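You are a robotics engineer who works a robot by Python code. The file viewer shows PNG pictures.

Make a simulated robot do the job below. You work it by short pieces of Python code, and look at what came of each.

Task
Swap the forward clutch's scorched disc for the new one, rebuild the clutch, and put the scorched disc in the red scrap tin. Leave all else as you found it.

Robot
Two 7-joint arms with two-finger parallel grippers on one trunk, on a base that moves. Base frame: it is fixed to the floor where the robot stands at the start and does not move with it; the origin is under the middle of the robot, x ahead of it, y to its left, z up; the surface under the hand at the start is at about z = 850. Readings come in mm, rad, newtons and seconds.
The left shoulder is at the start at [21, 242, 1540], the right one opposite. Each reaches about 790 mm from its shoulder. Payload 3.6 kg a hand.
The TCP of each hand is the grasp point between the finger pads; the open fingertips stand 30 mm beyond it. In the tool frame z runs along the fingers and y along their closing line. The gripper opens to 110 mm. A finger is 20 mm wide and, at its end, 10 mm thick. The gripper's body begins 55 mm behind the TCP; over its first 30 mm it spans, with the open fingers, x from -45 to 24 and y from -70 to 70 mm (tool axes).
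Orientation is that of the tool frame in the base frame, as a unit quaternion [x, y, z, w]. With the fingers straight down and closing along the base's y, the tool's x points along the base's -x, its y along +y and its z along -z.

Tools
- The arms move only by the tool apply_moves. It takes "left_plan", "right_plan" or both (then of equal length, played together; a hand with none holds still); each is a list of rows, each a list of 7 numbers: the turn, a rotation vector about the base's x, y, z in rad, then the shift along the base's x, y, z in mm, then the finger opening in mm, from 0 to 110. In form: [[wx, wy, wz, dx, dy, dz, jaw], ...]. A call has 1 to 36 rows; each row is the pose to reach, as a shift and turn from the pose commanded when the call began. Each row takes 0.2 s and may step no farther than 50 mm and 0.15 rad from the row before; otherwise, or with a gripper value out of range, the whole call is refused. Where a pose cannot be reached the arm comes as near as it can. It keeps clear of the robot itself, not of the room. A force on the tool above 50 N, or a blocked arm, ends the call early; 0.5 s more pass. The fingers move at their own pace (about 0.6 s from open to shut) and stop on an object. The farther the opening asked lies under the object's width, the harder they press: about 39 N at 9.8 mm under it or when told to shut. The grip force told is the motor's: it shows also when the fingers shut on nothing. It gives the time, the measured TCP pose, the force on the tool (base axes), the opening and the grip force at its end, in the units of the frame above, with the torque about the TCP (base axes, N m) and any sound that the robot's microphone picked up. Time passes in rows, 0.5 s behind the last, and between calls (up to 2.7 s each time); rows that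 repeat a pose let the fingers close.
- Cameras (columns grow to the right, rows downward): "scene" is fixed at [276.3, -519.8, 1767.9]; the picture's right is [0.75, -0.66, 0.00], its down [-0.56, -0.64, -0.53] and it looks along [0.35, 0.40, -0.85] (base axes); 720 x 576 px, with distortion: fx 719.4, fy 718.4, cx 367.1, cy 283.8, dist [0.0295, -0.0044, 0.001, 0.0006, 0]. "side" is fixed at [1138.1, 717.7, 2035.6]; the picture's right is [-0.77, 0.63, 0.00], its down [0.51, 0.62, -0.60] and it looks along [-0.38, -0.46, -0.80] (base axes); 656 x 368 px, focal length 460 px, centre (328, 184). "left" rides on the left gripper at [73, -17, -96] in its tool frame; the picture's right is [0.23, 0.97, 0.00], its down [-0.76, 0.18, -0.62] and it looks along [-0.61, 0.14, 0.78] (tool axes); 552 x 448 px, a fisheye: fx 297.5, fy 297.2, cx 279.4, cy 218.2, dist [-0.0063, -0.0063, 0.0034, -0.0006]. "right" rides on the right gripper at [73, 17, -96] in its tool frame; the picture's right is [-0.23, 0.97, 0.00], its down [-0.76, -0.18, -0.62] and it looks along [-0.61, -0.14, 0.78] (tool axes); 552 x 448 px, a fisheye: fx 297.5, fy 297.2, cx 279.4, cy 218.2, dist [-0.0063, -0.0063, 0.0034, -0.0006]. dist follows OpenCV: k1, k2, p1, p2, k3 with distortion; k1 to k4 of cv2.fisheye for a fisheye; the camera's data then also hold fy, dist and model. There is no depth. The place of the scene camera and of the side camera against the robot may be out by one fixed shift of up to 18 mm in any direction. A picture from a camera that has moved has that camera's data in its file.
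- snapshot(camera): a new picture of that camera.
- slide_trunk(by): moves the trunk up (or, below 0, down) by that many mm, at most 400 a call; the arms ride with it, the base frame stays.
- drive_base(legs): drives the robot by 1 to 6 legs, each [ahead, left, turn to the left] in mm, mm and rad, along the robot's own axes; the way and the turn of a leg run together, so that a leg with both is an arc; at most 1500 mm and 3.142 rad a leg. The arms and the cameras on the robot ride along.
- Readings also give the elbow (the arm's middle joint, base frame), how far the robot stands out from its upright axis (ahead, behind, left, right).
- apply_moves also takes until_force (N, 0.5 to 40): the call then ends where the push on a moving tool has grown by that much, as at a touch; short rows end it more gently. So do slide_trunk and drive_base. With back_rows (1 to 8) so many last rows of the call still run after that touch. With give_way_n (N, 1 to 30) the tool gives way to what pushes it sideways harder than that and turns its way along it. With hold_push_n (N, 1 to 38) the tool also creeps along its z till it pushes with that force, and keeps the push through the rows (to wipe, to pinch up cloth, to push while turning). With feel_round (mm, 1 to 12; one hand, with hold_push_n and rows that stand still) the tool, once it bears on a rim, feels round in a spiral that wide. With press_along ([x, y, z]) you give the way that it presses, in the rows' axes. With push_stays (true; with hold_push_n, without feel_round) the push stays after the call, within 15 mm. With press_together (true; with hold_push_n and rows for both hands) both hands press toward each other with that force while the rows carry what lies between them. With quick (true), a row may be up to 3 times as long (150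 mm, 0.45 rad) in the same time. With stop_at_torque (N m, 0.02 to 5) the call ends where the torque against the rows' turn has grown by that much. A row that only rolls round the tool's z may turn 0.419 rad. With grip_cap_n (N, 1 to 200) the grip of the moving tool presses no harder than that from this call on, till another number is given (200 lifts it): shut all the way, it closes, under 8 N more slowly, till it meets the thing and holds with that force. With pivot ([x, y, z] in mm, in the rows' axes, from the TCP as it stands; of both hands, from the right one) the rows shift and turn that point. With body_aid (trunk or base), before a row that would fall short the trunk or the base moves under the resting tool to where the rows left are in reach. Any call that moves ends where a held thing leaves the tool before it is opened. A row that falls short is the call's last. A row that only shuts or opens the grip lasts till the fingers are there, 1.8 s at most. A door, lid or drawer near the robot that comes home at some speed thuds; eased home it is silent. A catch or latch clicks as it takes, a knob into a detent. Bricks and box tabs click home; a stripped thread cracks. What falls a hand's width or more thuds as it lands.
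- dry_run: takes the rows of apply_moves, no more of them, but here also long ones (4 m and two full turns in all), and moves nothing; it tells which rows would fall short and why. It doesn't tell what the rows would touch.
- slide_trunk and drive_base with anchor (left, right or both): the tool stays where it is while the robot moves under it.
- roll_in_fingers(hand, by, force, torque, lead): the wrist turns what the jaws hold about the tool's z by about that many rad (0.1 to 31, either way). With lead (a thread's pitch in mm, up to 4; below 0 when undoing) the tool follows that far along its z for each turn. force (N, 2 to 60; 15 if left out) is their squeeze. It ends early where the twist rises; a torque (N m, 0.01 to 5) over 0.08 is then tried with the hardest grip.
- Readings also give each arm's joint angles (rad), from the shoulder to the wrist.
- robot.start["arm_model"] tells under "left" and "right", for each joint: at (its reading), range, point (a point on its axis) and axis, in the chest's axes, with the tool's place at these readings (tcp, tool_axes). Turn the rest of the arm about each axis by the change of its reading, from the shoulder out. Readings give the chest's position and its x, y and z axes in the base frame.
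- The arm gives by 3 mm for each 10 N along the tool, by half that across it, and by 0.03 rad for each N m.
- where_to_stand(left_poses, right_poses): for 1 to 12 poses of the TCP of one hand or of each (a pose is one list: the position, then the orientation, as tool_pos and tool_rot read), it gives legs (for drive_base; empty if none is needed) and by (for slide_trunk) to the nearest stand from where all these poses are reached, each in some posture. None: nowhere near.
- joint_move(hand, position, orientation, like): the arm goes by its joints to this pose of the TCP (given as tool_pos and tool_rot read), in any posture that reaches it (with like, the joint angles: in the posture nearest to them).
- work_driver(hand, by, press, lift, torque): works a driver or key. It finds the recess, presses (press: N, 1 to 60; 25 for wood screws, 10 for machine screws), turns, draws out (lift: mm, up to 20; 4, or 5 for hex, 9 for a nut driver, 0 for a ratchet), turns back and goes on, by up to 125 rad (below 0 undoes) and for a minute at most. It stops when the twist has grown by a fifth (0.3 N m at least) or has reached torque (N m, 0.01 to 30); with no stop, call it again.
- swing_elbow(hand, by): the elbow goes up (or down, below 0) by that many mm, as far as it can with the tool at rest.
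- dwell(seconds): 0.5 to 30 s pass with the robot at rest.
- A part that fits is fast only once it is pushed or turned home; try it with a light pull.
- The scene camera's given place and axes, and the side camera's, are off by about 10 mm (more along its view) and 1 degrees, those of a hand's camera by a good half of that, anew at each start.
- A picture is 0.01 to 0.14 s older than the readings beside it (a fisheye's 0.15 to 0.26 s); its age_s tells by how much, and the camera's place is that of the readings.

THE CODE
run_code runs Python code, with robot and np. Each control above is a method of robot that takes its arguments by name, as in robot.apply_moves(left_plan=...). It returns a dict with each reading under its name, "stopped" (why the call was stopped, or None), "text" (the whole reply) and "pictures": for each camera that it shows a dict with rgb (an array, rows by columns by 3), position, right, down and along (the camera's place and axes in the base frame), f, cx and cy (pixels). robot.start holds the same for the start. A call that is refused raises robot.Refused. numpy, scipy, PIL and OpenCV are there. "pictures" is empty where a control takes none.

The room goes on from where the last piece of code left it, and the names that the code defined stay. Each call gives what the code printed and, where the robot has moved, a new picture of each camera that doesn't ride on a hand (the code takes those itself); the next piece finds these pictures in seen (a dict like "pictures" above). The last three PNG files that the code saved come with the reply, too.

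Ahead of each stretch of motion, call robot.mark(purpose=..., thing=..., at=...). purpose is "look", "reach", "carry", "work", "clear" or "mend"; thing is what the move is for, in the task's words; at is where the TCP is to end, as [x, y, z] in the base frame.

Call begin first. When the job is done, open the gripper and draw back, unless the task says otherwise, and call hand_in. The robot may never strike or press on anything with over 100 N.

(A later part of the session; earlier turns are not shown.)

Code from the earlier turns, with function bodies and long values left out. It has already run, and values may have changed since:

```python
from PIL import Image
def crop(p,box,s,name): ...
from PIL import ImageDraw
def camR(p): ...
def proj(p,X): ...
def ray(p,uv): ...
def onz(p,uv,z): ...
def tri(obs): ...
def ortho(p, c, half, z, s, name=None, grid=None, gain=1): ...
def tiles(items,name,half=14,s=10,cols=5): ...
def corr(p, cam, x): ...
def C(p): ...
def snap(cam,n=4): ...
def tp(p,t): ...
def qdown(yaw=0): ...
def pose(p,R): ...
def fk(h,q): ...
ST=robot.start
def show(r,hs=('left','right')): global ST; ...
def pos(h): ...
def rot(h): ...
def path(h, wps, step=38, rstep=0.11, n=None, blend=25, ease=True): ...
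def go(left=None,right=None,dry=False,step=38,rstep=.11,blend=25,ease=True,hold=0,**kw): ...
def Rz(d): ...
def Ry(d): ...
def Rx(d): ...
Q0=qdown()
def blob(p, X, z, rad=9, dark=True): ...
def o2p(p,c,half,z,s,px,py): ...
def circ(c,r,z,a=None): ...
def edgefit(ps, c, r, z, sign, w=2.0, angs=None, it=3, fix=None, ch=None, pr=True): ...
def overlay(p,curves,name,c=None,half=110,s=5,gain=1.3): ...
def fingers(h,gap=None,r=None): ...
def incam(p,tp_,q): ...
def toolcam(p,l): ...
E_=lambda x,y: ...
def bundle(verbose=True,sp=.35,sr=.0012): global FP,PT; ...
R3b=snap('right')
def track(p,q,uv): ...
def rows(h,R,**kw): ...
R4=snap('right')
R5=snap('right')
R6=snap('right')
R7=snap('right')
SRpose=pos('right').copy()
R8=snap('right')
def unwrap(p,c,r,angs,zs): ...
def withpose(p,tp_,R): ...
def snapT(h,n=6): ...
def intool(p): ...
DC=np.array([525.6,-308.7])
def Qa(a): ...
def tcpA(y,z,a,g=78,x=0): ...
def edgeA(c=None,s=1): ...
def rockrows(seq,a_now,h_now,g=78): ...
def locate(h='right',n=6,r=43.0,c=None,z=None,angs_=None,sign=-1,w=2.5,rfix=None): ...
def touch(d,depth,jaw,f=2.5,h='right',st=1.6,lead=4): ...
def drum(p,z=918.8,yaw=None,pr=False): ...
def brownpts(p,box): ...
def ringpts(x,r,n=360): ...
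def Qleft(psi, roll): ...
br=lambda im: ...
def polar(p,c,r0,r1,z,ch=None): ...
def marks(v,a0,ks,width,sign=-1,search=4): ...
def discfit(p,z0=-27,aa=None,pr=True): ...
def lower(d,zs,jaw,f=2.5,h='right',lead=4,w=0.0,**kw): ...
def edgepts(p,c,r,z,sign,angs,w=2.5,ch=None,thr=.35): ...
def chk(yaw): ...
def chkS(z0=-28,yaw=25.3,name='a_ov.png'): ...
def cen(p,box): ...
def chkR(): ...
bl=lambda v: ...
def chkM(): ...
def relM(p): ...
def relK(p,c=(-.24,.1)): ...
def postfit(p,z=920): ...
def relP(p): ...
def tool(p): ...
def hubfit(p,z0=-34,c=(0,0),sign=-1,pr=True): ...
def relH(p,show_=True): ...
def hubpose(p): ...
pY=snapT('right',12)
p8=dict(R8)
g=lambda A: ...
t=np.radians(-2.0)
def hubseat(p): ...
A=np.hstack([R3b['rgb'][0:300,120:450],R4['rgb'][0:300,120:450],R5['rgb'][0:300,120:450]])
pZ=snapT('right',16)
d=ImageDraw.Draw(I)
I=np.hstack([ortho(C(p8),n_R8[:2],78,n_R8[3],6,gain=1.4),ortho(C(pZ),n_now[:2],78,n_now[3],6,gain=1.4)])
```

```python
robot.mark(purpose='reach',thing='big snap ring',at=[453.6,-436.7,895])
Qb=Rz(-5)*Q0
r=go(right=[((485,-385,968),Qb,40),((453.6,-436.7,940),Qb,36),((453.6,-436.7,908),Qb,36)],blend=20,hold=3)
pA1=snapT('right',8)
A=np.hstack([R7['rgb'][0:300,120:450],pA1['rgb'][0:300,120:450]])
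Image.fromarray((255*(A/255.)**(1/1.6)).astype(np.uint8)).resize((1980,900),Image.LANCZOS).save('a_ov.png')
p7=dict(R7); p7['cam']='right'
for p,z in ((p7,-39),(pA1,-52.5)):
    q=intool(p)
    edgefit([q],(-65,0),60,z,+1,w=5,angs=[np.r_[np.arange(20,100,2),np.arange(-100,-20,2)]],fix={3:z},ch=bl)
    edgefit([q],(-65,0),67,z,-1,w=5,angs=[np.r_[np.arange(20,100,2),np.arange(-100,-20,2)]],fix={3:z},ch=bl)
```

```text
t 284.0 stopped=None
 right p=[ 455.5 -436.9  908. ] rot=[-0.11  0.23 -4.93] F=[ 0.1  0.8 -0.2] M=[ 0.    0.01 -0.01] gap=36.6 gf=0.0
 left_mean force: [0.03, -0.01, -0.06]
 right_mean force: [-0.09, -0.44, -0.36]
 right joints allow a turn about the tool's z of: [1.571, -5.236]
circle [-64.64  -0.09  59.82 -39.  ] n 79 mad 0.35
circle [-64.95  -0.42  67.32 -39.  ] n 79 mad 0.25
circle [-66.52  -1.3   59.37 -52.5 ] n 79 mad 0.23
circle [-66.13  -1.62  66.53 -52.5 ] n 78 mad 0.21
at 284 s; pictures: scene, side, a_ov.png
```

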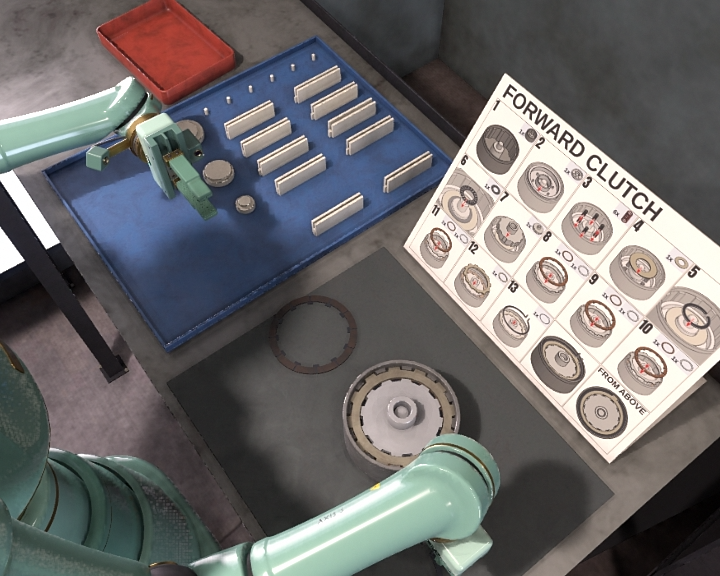

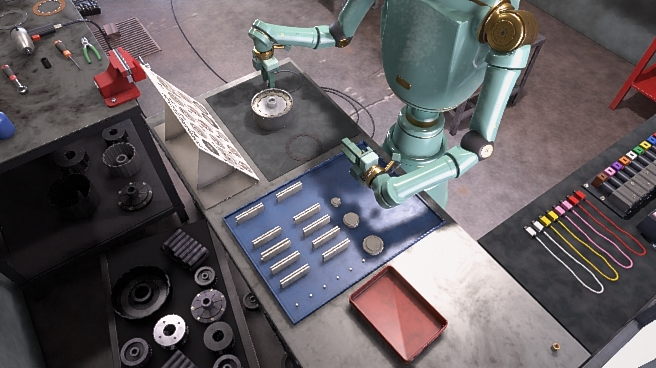

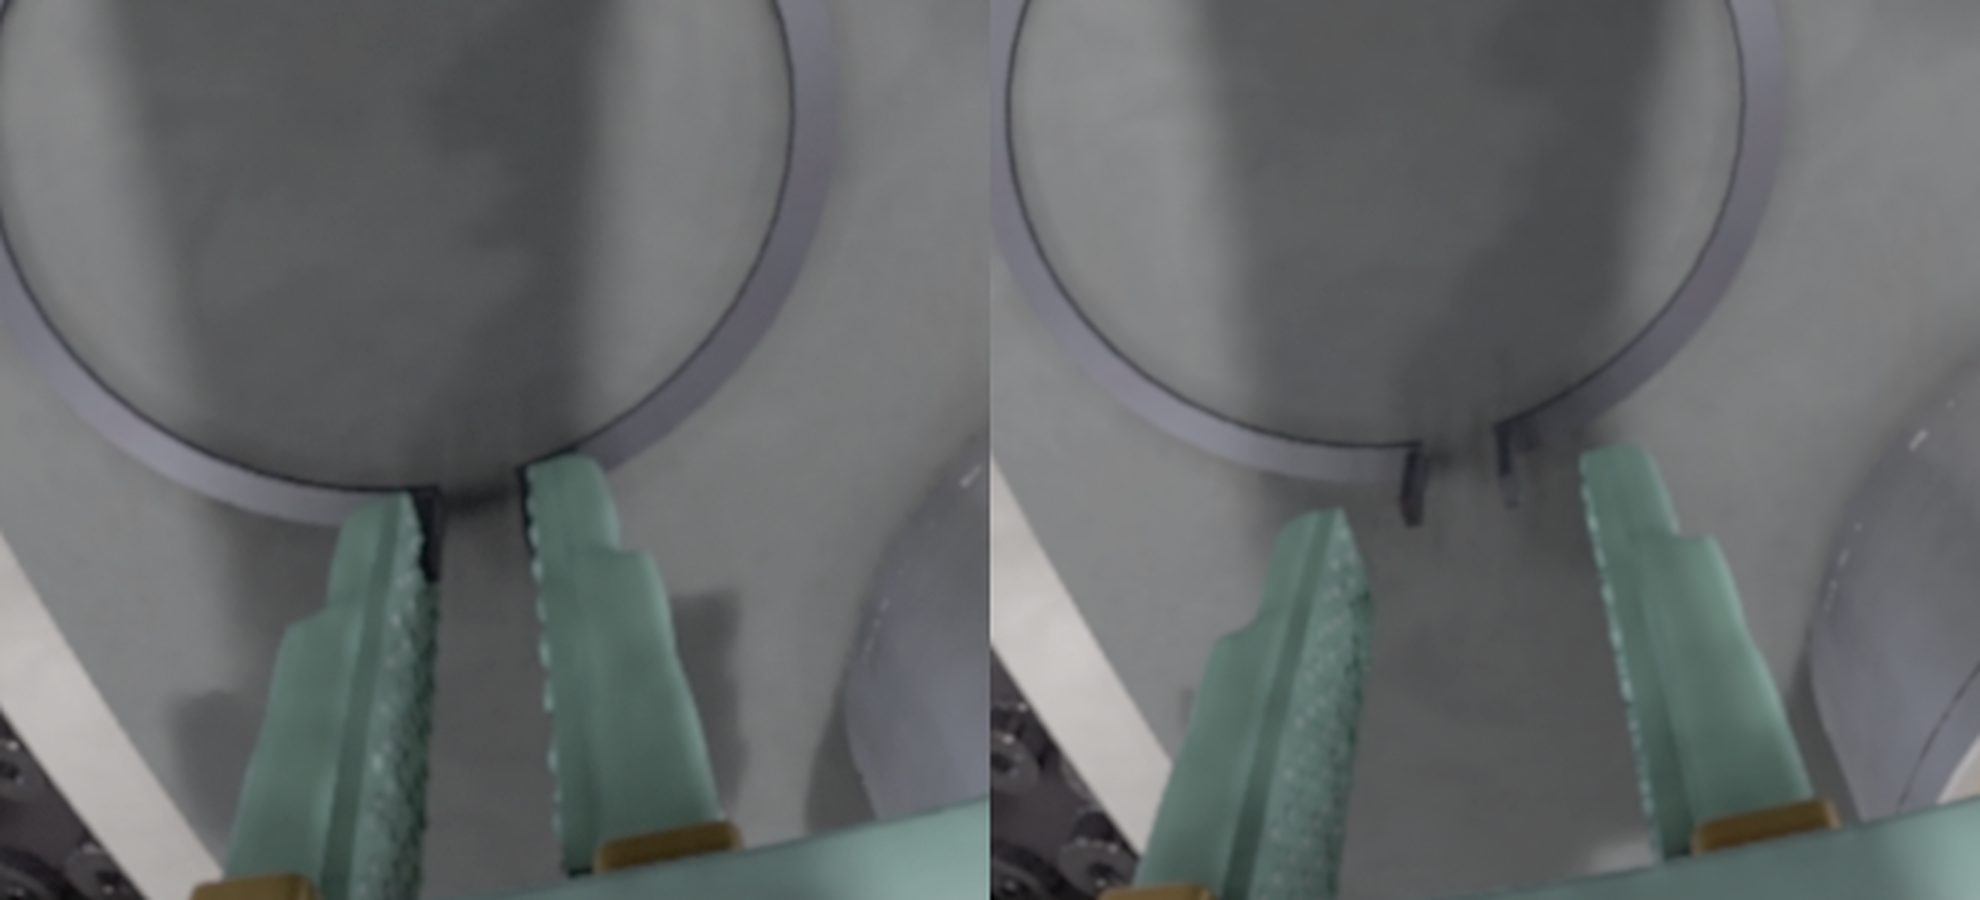

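```python
R=[[0,0,0,-1.2,-.8,-4,34],[0,0,0,-1.4,-.9,-10,31],[0,0,0,-1.4,-.9,-14.3,28],[0,0,0,-1.4,-.9,-14.3,0]]
r=rows('right',R)
def ringfit(p,z=-39,pr=True):
    q=tool(p); an=[np.r_[np.arange(20,100,2),np.arange(-100,-20,2)]]
    a=edgefit([q],(-65,0),60,z,+1,w=3,angs=an,fix={2:59.8},ch=bl,pr=pr)
    b=edgefit([q],(-65,0),67,z,-1,w=3,angs=an,fix={2:67.2},ch=bl,pr=pr); return a,b
pA2=snapT('right',8); ringfit(R7); ringfit(pA2)
robot.mark(purpose='carry',thing='big snap ring',at=[590.5,-314.2,950.4])
r=rows('right',[[0,0,0,0,0,z,0] for z in (1.5,4,8,14,20,20,20)])
pA3=snapT('right',8); ringfit(pA3)
A=np.hstack([pA2['rgb'][0:300,120:450],pA3['rgb'][0:300,120:450]])
Image.fromarray((255*(A/255.)**(1/1.6)).astype(np.uint8)).resize((1980,900),Image.LANCZOS).save('a_ov.png')
```

```text
t 285.4 stopped=None
 right p=[ 454.2 -437.   893.8] rot=[ 0.34  0.11 -5.04] F=[-0.3 -0.1  0.3] M=[-0.02  0.02 -0.02] gap=17.7 gf=38.7
 right joints allow a turn about the tool's z of: [1.396, -5.236]
circle [-23.56  54.56  59.8   91.01] n 1 mad 0.00
circle [-64.84  -0.37  67.2  -38.91] n 78 mad 0.24
circle [-64.83  -0.46  59.8  -37.91] n 79 mad 0.23
circle [-64.67  -0.72  67.2  -38.19] n 79 mad 0.11
t 287.0 stopped=None
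 right p=[ 451.5 -437.8  913.4] rot=[ 0.34  0.11 -5.04] F=[-0.1 -0.6  0.1] M=[ 0.01 -0.05  0.02] gap=17.7 gf=38.8
 left_mean force: [-0.16, 0.17, 0.16]
 right_mean force: [-0.23, 0.06, -0.52]
 right joints allow a turn about the tool's z of: [1.571, -5.236]
circle [-28.   -24.12  59.8   91.01] n 16 mad 0.00
circle [-64.71  -0.8   67.2  -38.08] n 79 mad 0.21
at 287 s; pictures: scene, side, a_ov.png
```

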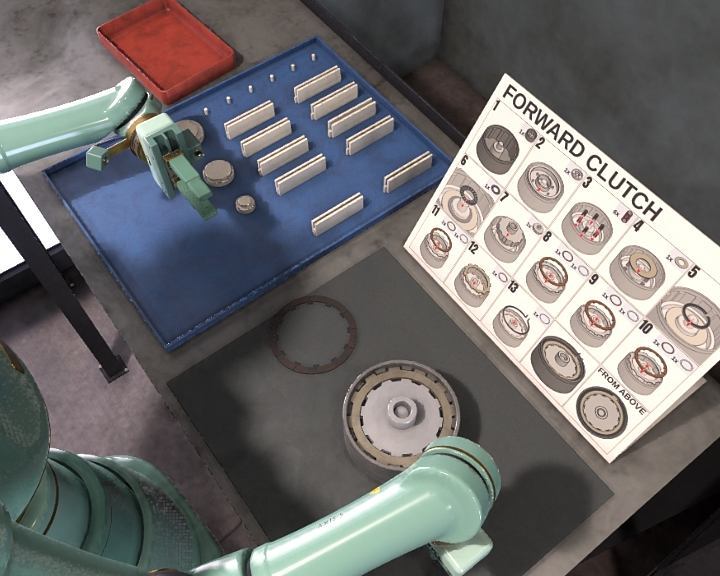

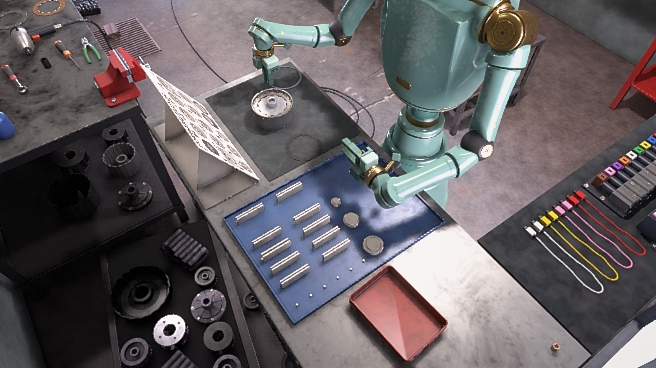

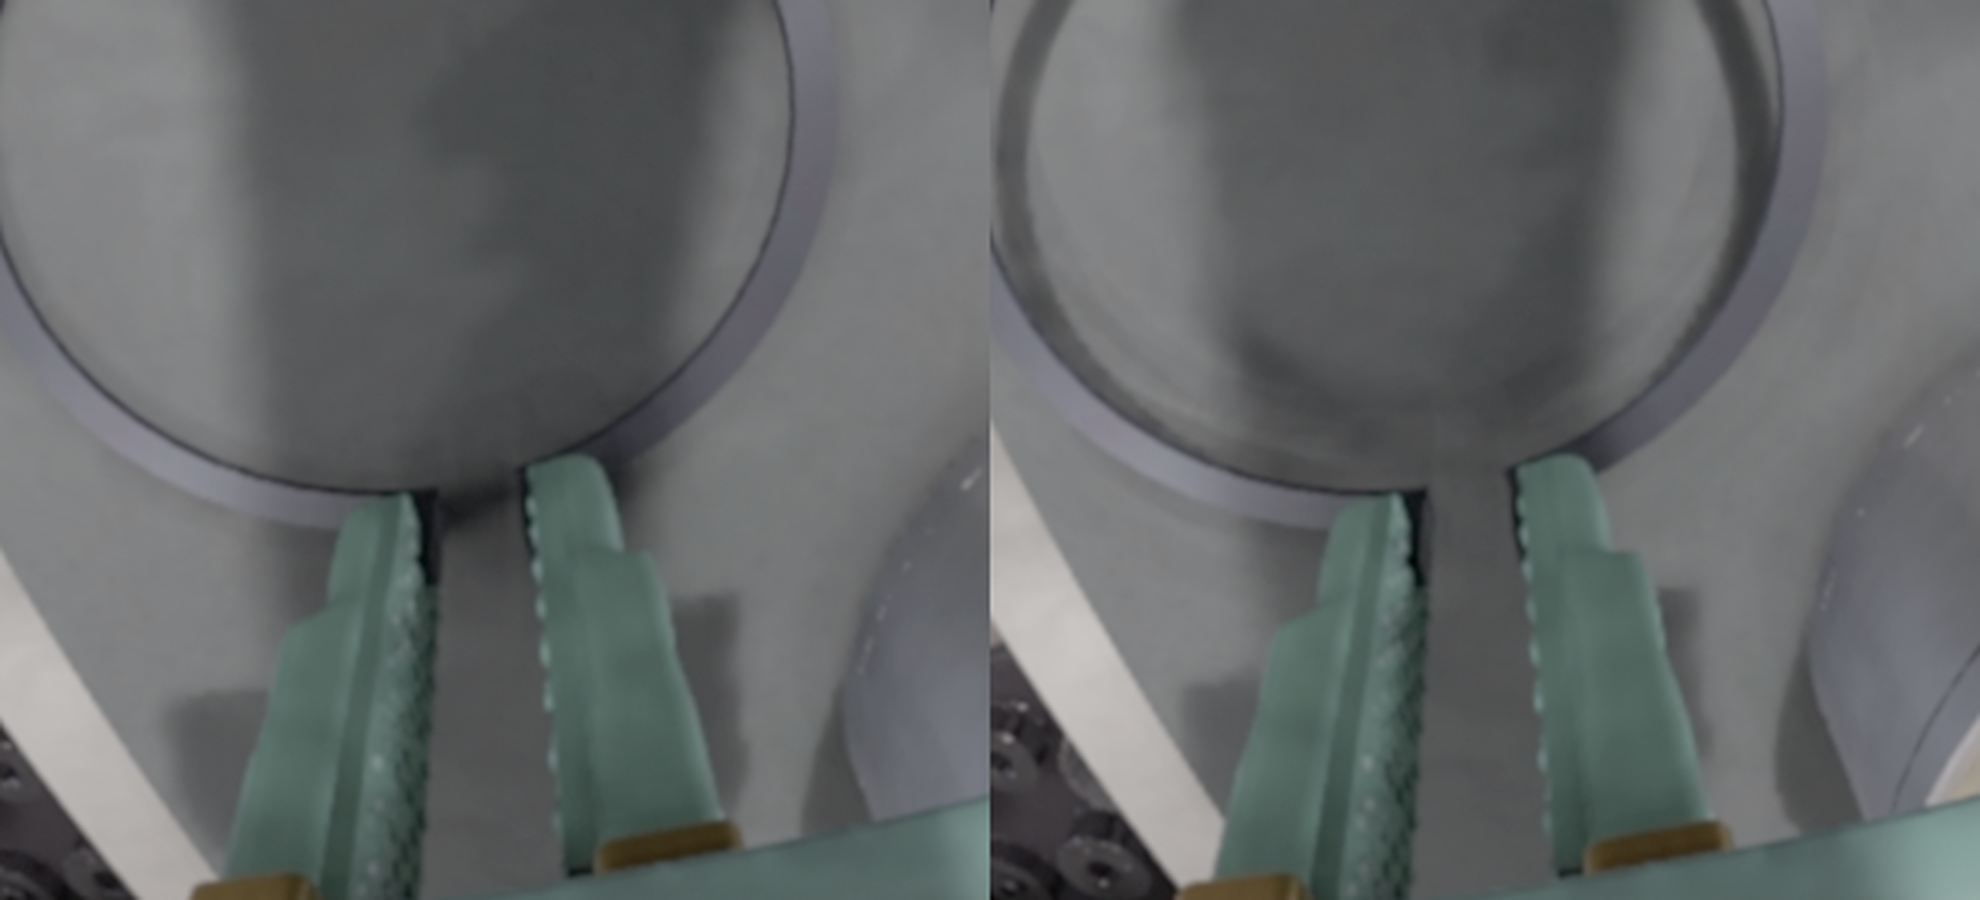

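```python
p0=pos('right'); Qb=Rz(-5)*Q0
r=go(right=[((p0[0]+4,p0[1]+4,955),Qb,None),((475,-416,982),None,None),((590.7,-313.9,983),None,None),((590.7,-313.9,964),None,None)],step=24,blend=14,hold=3)
def relB(p,c=(-64.7,-.75,-38.1)):
    p=dict(p); p['cam']='right'
    q=intool(p)
    # all in the tool's own frame
    zh=-(p['position'][2]-95.3-908.2)
    n=edgefit([q],(-64.7,-.5),47.3,zh,-1,w=2.5,angs=[np.concatenate([np.arange(-4,4.1,1)+30*k for k in (-3,-2,-1,0,1,2,3)])],fix={2:47.3},pr=False)
    b=edgefit([q],(-64.7,-.5),17.3,zh+22,-1,w=2.5,angs=[np.arange(0,360,6)],fix={3:n[3]+22},pr=False)
    an=[np.r_[np.arange(20,100,2),np.arange(-100,-20,2)]]
    g=edgefit([q],c[:2],59.8,c[2],-1,w=2.5,angs=an,fix={2:59.8},pr=False)
    a=edgefit([q],(-64.7,-.5),73,zh+11,-1,w=2.5,angs=an,fix={2:73},pr=False)
    print('hub',n[[0,1,3]],'rim',a[[0,1,3]],'ring(in)',g[[0,1,3]])
pA4=snapT('right',8)
for p in (R4,R5,R6,pA4): relB(p)
Image.fromarray(pA4['rgb'][0:260,60:460]).resize((1400,910),Image.LANCZOS).save('a_ov.png')
```

```text
t 290.5 stopped=None
 right p=[ 591.8 -312.9  963.1] rot=[-0.46  0.11 -5.04] F=[-0.2  0.3 -1.1] M=[ 0.    0.   -0.01] gap=17.7 gf=38.9
 left_mean force: [0.14, 0.24, -0.03]
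 right_mean force: [0.08, -0.06, -0.57]
 right joints allow a turn about the tool's z of: [1.047, -5.585]
hub [-64.86  -0.11 -42.01] rim [-64.94  -0.49 -33.37] ring(in) [-63.75   0.54 -42.49]
hub [-64.69  -0.66 -41.77] rim [-64.76  -1.08 -33.16] ring(in) [-64.23   0.08 -40.86]
hub [-63.95  -0.65 -73.5 ] rim [-63.42  -3.51 -69.76] ring(in) [-64.74   0.34 -40.67]
hub [-65.01  -0.55 -54.75] rim [-65.65  -0.77 -45.83] ring(in) [-57.87  -1.48 -50.6 ]
at 291 s; pictures: scene, side, a_ov.png
```

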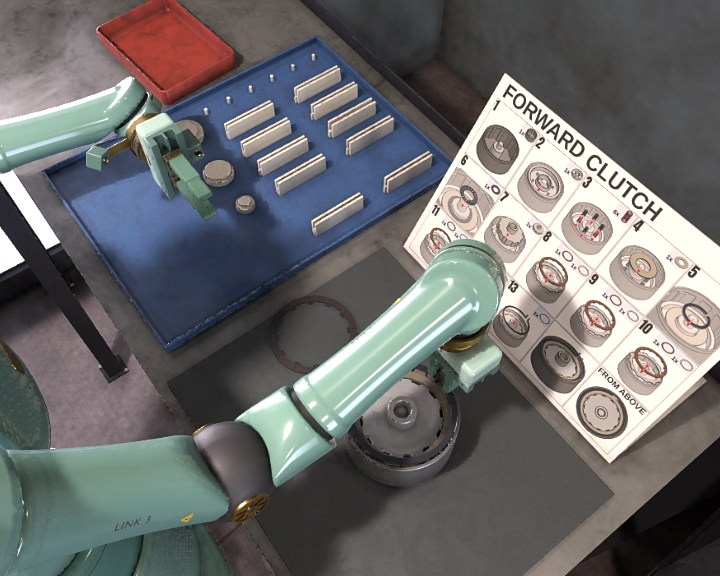

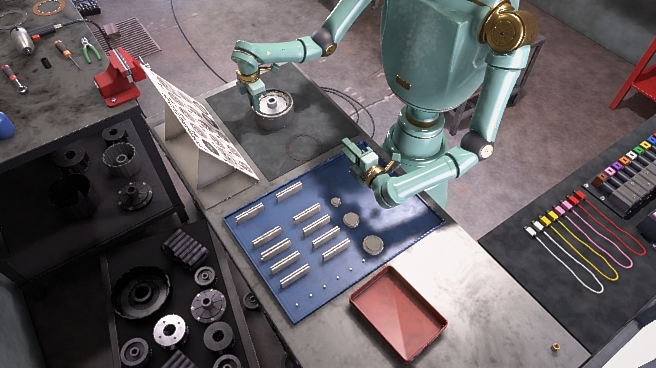

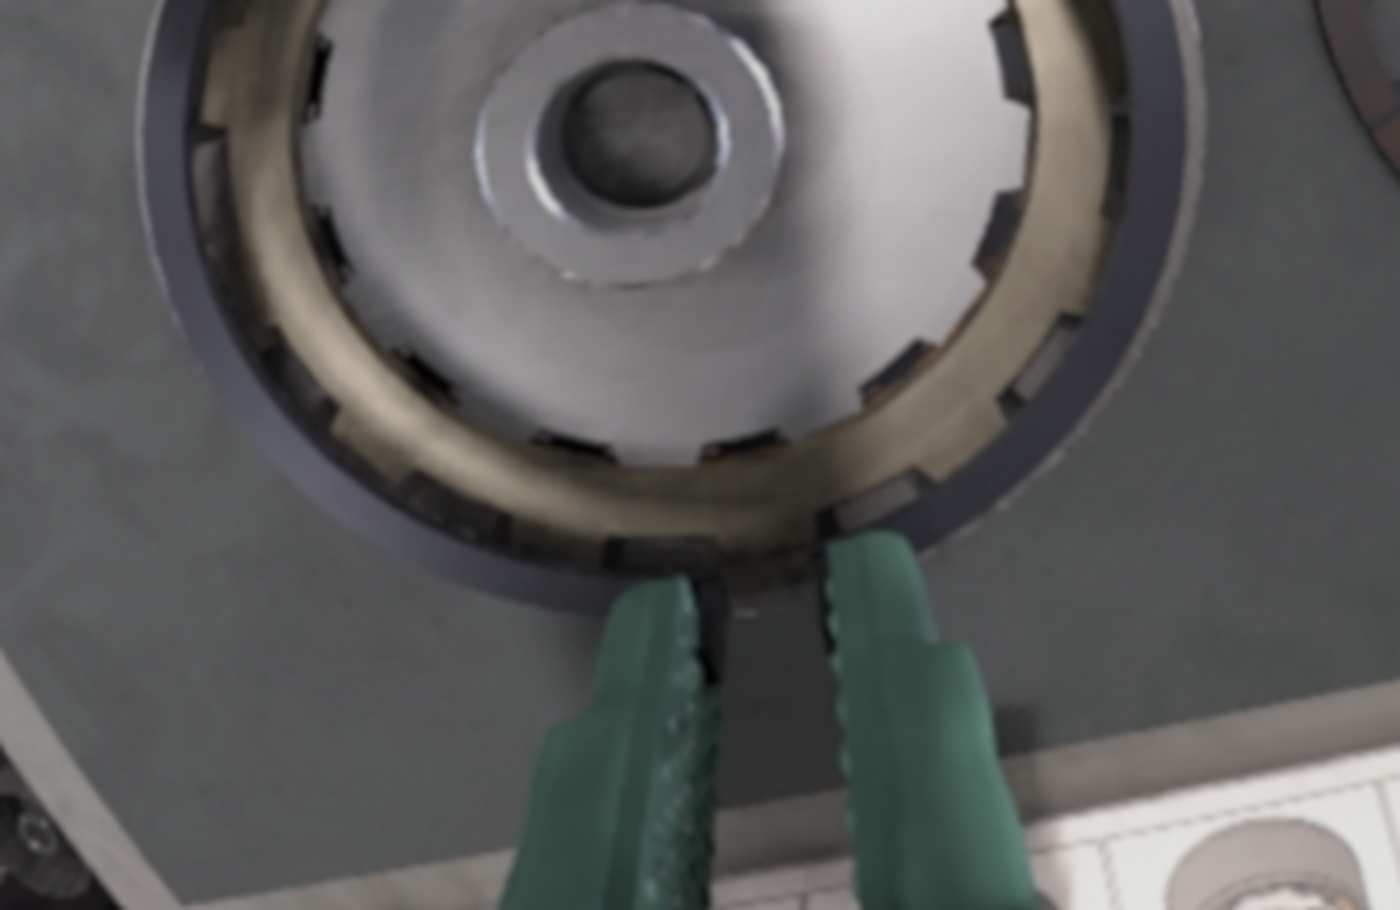

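```python
def ringedge(p):
    return edgepts(tool(p),(-64.7,-.75),67.2,-38.1,-1,np.array([-105,-90,-70,-45,-25,25,45,70,90]),ch=bl)
print(ringedge(pA3)); print(ringedge(pA4))
r=lower((-.55,.45),[.7,1.5,2.5,3.5,5,6.5,8,9.5,11,12.5,14,15.5,17],0,f=2.2,lead=1.5)
pA5=snapT('right',8); relB(pA5); print(ringedge(pA5))
A=np.vstack([R4['rgb'][0:220,60:460],pA5['rgb'][0:220,60:460]])
Image.fromarray((255*(A/255.)**(1/1.4)).astype(np.uint8)).resize((1200,1320),Image.LANCZOS).save('a_ov.png')
```

```text
[-0.8   0.05 -0.    0.4  -0.3  -0.15 -0.05  0.05 -0.  ]
[ 1.6   0.2   0.4   0.1  -1.2  -0.45 -0.4  -0.35  0.05]
t 293.7 stopped=stopped in row 13 (right hand): the force on the tool changed by as much as was asked; the commanded pose now lies on the row's line, as far along as the tool got
 right p=[ 590.8 -314.   949.7] rot=[-0.23  0.23 -4.93] F=[-1.8 -2.  -1.6] M=[ 0.13 -0.01  0.04] gap=17.7 gf=39.1
 right joints allow a turn about the tool's z of: [1.047, -5.585]
 heard: snap
 stopped in row 13 (right hand): the force on the tool changed by as much as was asked; the commanded pose now lies on the row's line, as far along as the tool got
hub [-64.18  -0.49 -41.41] rim [-64.73  -0.6  -32.69] ring(in) [-64.7   -0.18 -39.11]
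[ 0.3   0.1  -0.3  -0.   -1.05  0.4   0.9   0.3   0.35]
at 294 s; pictures: scene, side, a_ov.png
```

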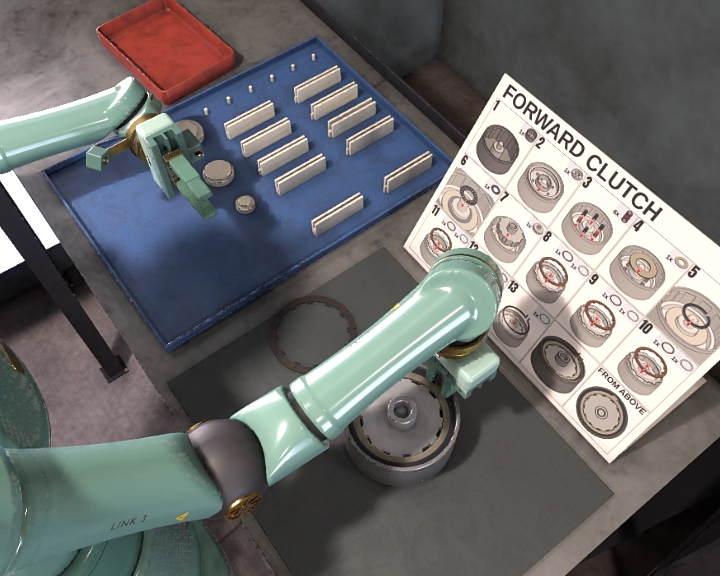

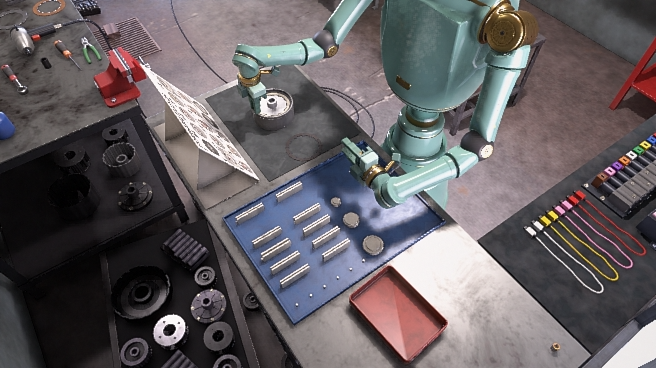

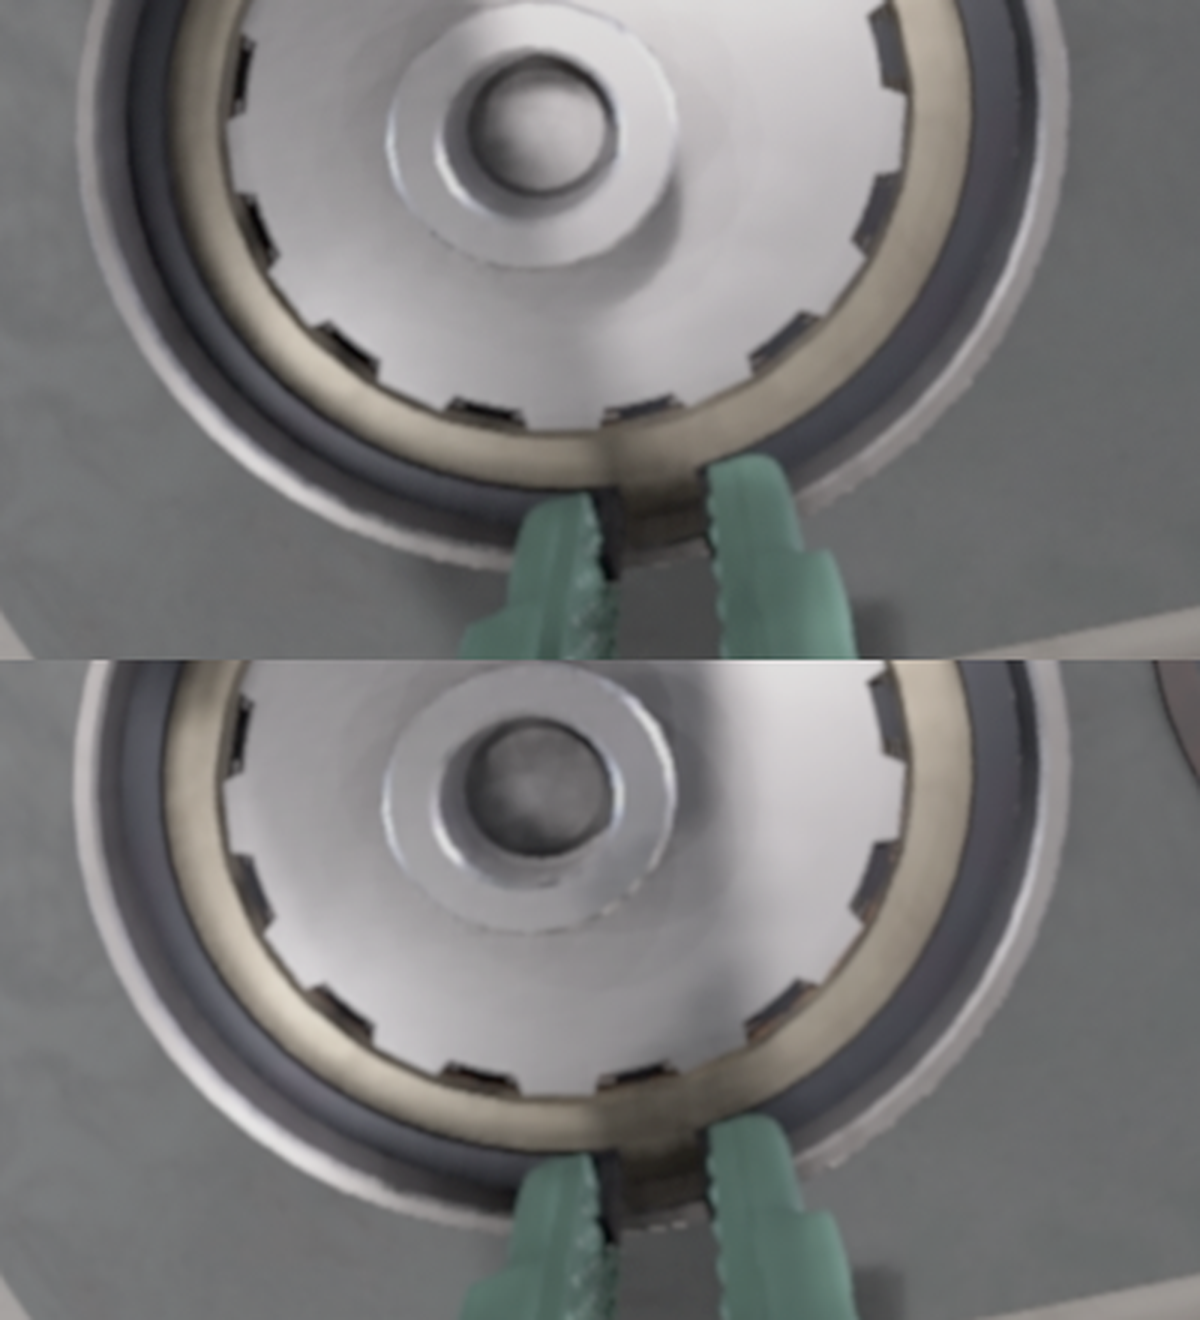

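```python
robot.mark(purpose='work',thing='big snap ring',at=[590.8,-314,950.5])
r=rows('right',[[0,0,0,-.2,-.2,1.1,0],[0,0,0,-.2,-.2,1.1,0],[0,0,0,-.2,-.2,1.1,0]])
pA6=snapT('right',8); relB(pA6)
```

```text
t 294.3 stopped=None
 right p=[ 590.8 -314.   949.7] rot=[-0.23  0.23 -4.93] F=[ 0.7 -2.6 -2.8] M=[ 0.13 -0.06  0.02] gap=17.7 gf=38.5
 left_mean force: [-0.09, 0.18, 0.07]
 right_mean force: [0.59, -1.79, -3.6]
 right joints allow a turn about the tool's z of: [1.047, -5.585]
hub [-64.2   -0.48 -41.41] rim [-64.7   -0.61 -32.74] ring(in) [-64.77  -0.15 -39.09]
at 294 s; pictures: scene, side
```

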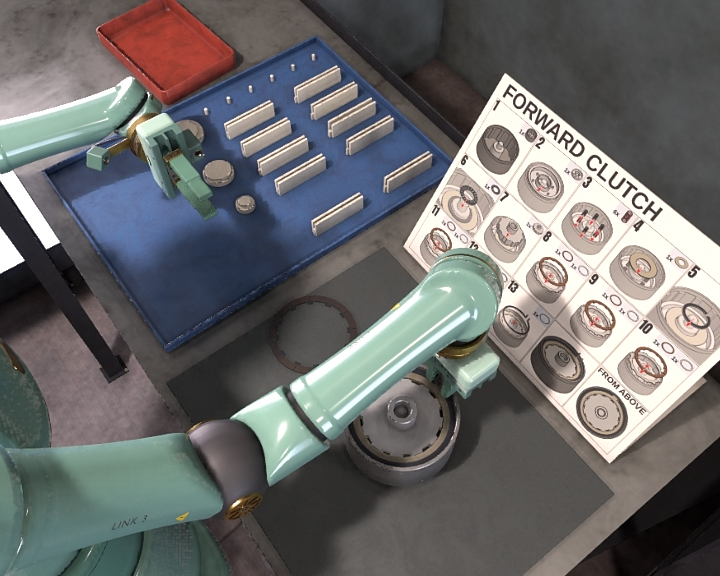

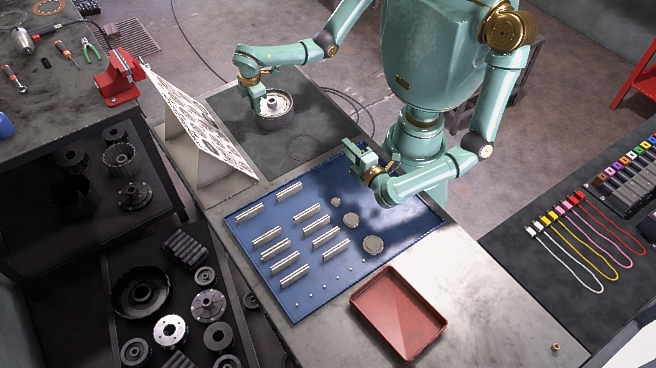

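```python
p1d=snap('scene',8); p3d=snap('side',8)
ortho(C(p1d),(700,490),170,888,3,'a_ov.png',grid=50)
ortho(C(p3d),(700,490),170,888,3,'a_ov2.png',grid=50)
s=edgefit([p1d],(533,-124),62.3,856,-1,w=5,angs=[np.arange(0,360,4)],fix={2:62.3,3:856},ch=br)
print(pos('left'),rot('left').as_quat(), ST['left_joint angles'])
for k,v in robot.start['arm_model']['left'].items(): print(k,v)
for yaw in (-65,-35,-5,25,55,85):
    Ql_=Rz(yaw)*Q0
    P1=list(map(float,[533,-124,883]))+list(map(float,Ql_.as_quat()))
    P2=list(map(float,[705,495,887]))+list(map(float,Ql_.as_quat()))
    print(yaw,'pick',robot.where_to_stand(left_poses=[P1])['text'][:120].replace('\n',' '),'| tin',robot.where_to_stand(left_poses=[P2])['text'][:120].replace('\n',' '),'| both',robot.where_to_stand(left_poses=[P1,P2])['text'][:120].replace('\n',' '))
```

```text
circle [ 533.69 -122.83   62.3   856.  ] n 80 mad 0.63
[512.9  80.3 999.6] [ 0.03  0.71 -0.71 -0.03] [0.438, 0.314, -0.389, 1.239, 2.508, -1.684, 0.45]
at [0.24382, -0.05794, -0.92939, 1.57341, 0.93777, -2.19964, 1.72857]
range [[-1.15192, 2.96706], [-0.40143, 2.56563], [-2.56563, 2.56563], [0.03491, 2.51327], [-2.86234, 2.86234], [-2.86234, 2.86234], [-3.00197, 3.00197]]
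point [[19.6, 173.9, 0.2], [19.6, 241.9, 0.2], [42.2, 236.5, -90.5], [111.5, 200.5, -296.5], [171.0, 125.1, -307.0], [282.4, -31.6, -269.4], [282.5, -31.5, -324.4]]
axis [[0.0, -1.0, 0.0002], [0.9704, 0.0, 0.2416], [-0.2412, 0.058, 0.9687], [-0.7859, -0.5974, -0.1599], [-0.5688, 0.7997, -0.1922], [-0.8565, 0.136, 0.498], [-0.0026, -0.0002, 1.0]]
slides [False, False, False, False, False, False, False]
tcp [282.9, -31.5, -459.4]
tool_axes [[-1.0, 0.0, -0.0026], [0.0, 1.0, 0.0002], [0.0026, 0.0002, -1.0]]
-65 pick legs: [[0.0, 0.0, -0.262]] by: -200.0 | tin legs: [[0.0, 150.0, 0.0], [0.0, 0.0, -0.262]] by: -300.0 | both legs: [[0.0, 75.0, 0.0], [0.0, 0.0, -0.262]] by: -300.0
-35 pick legs: [[0.0, 0.0, -0.262]] by: -200.0 | tin legs: [[0.0, 150.0, 0.0], [0.0, 0.0, -0.262]] by: -300.0 | both legs: [[0.0, 75.0, 0.0], [0.0, 0.0, -0.262]] by: -300.0
-5 pick legs: [[0.0, 0.0, -0.262]] by: -200.0 | tin legs: [[0.0, 150.0, 0.0], [0.0, 0.0, -0.262]] by: -300.0 | both legs: [[0.0, 75.0, 0.0], [0.0, 0.0, -0.262]] by: -300.0
25 pick legs: [[0.0, 0.0, -0.262]] by: -200.0 | tin legs: [[0.0, 150.0, 0.0], [0.0, 0.0, -0.262]] by: -300.0 | both legs: [[0.0, 75.0, 0.0], [0.0, 0.0, -0.262]] by: -300.0
55 pick legs: [[0.0, 0.0, -0.262]] by: -200.0 | tin legs: [[0.0, 150.0, 0.0], [0.0, 0.0, -0.262]] by: -300.0 | both legs: [[0.0, 75.0, 0.0], [0.0, 0.0, -0.262]] by: -300.0
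85 pick legs: [[0.0, 0.0, -0.262]] by: -200.0 | tin legs: [[0.0, 150.0, 0.0], [0.0, 0.0, -0.262]] by: -300.0 | both legs: [[0.0, 75.0, 0.0], [0.0, 0.0, -0.262]] by: -300.0
at 294 s; pictures: scene, side, a_ov.png, a_ov2.png
```

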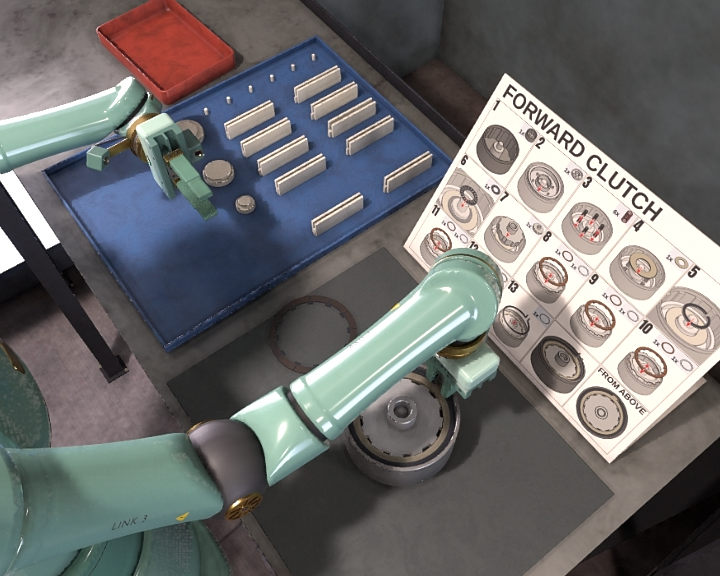

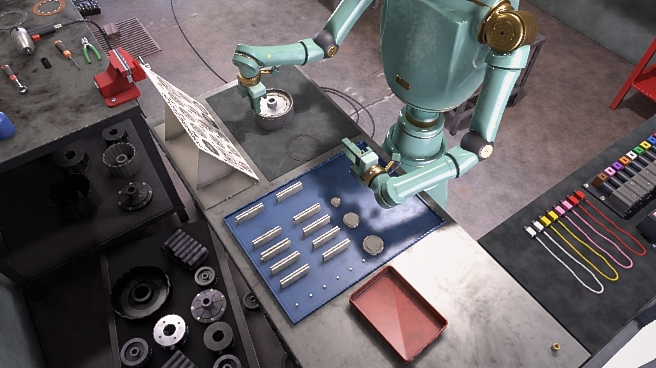

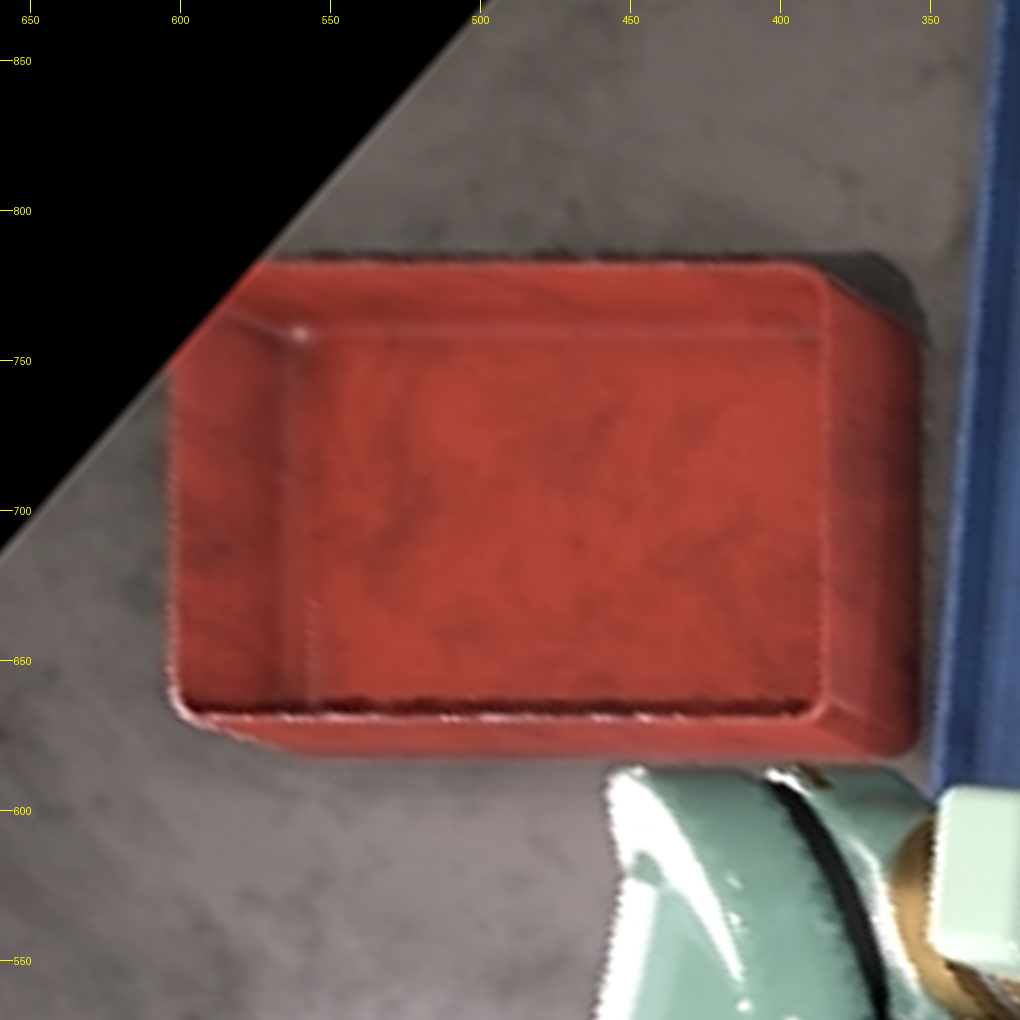

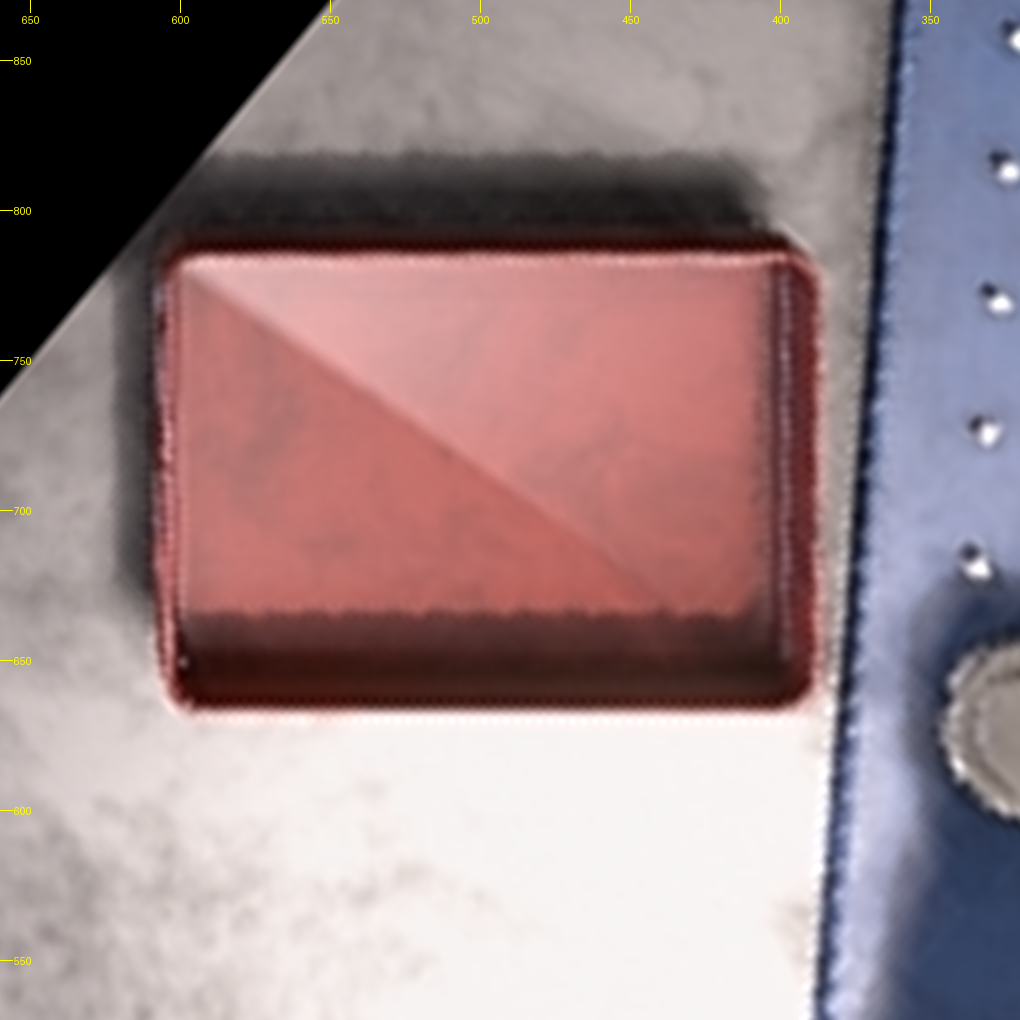

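```python
B0=np.array([69.9,0,0])
def emu(dy,th,dz=0,yawp=-34.5,yawt=0,tin=(708,460)):
    B1=B0+[0,dy,0]; Rb=Rz(-th)
    f=lambda P:B0+Rb.apply(np.array(P,float)-B1)-[0,0,dz]
    p0,Qc=pos('left'),rot('left')
    W=[((533,-124,960),yawp),((533,-124,883),yawp),((533,-124,945),yawp),((600,100,945),(yawp+yawt)/2),((*tin,945),yawt),((*tin,884),yawt)]
    R=[[*map(float,((Rb*Rz(y)*Q0)*Qc.inv()).as_rotvec()),*map(float,f(P)-p0),66.] for P,y in W]
    print(dy,th,dz,robot.dry_run(left_plan=R)['text'][:420].replace('\n',' | '))
for a in [(75,-30,0),(100,-25,0),(75,-25,0),(50,-30,0),(75,-20,-60),(0,-25,-100),(120,-20,0)]: emu(*a)
ortho(C(p3d),(100,100),600,0,0.8,'a_ov.png',grid=100,gain=1.5)
ortho(C(p1d),(300,200),500,0,1,'a_ov2.png',grid=100,gain=1.5)
crop(p3d,(300,0,656,300),4,'a_side.png')
```

```text
75 -30 0 every row is in reach
100 -25 0 every row is in reach
75 -25 0 every row is in reach
50 -30 0 every row is in reach
75 -20 -60 every row is in reach
0 -25 -100 every row is in reach
120 -20 0 left hand would fall short: row 2, 3 (row 2: joint 2 at its end (1 is at the shoulder); short by 44.0 mm and 0.0 rad; another posture of the arm reaches the last pose; with body_aid the robot looks for a place from which the rows are in reach)
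at 294 s; pictures: scene, side, a_ov.png, a_ov2.png, a_side.png
```

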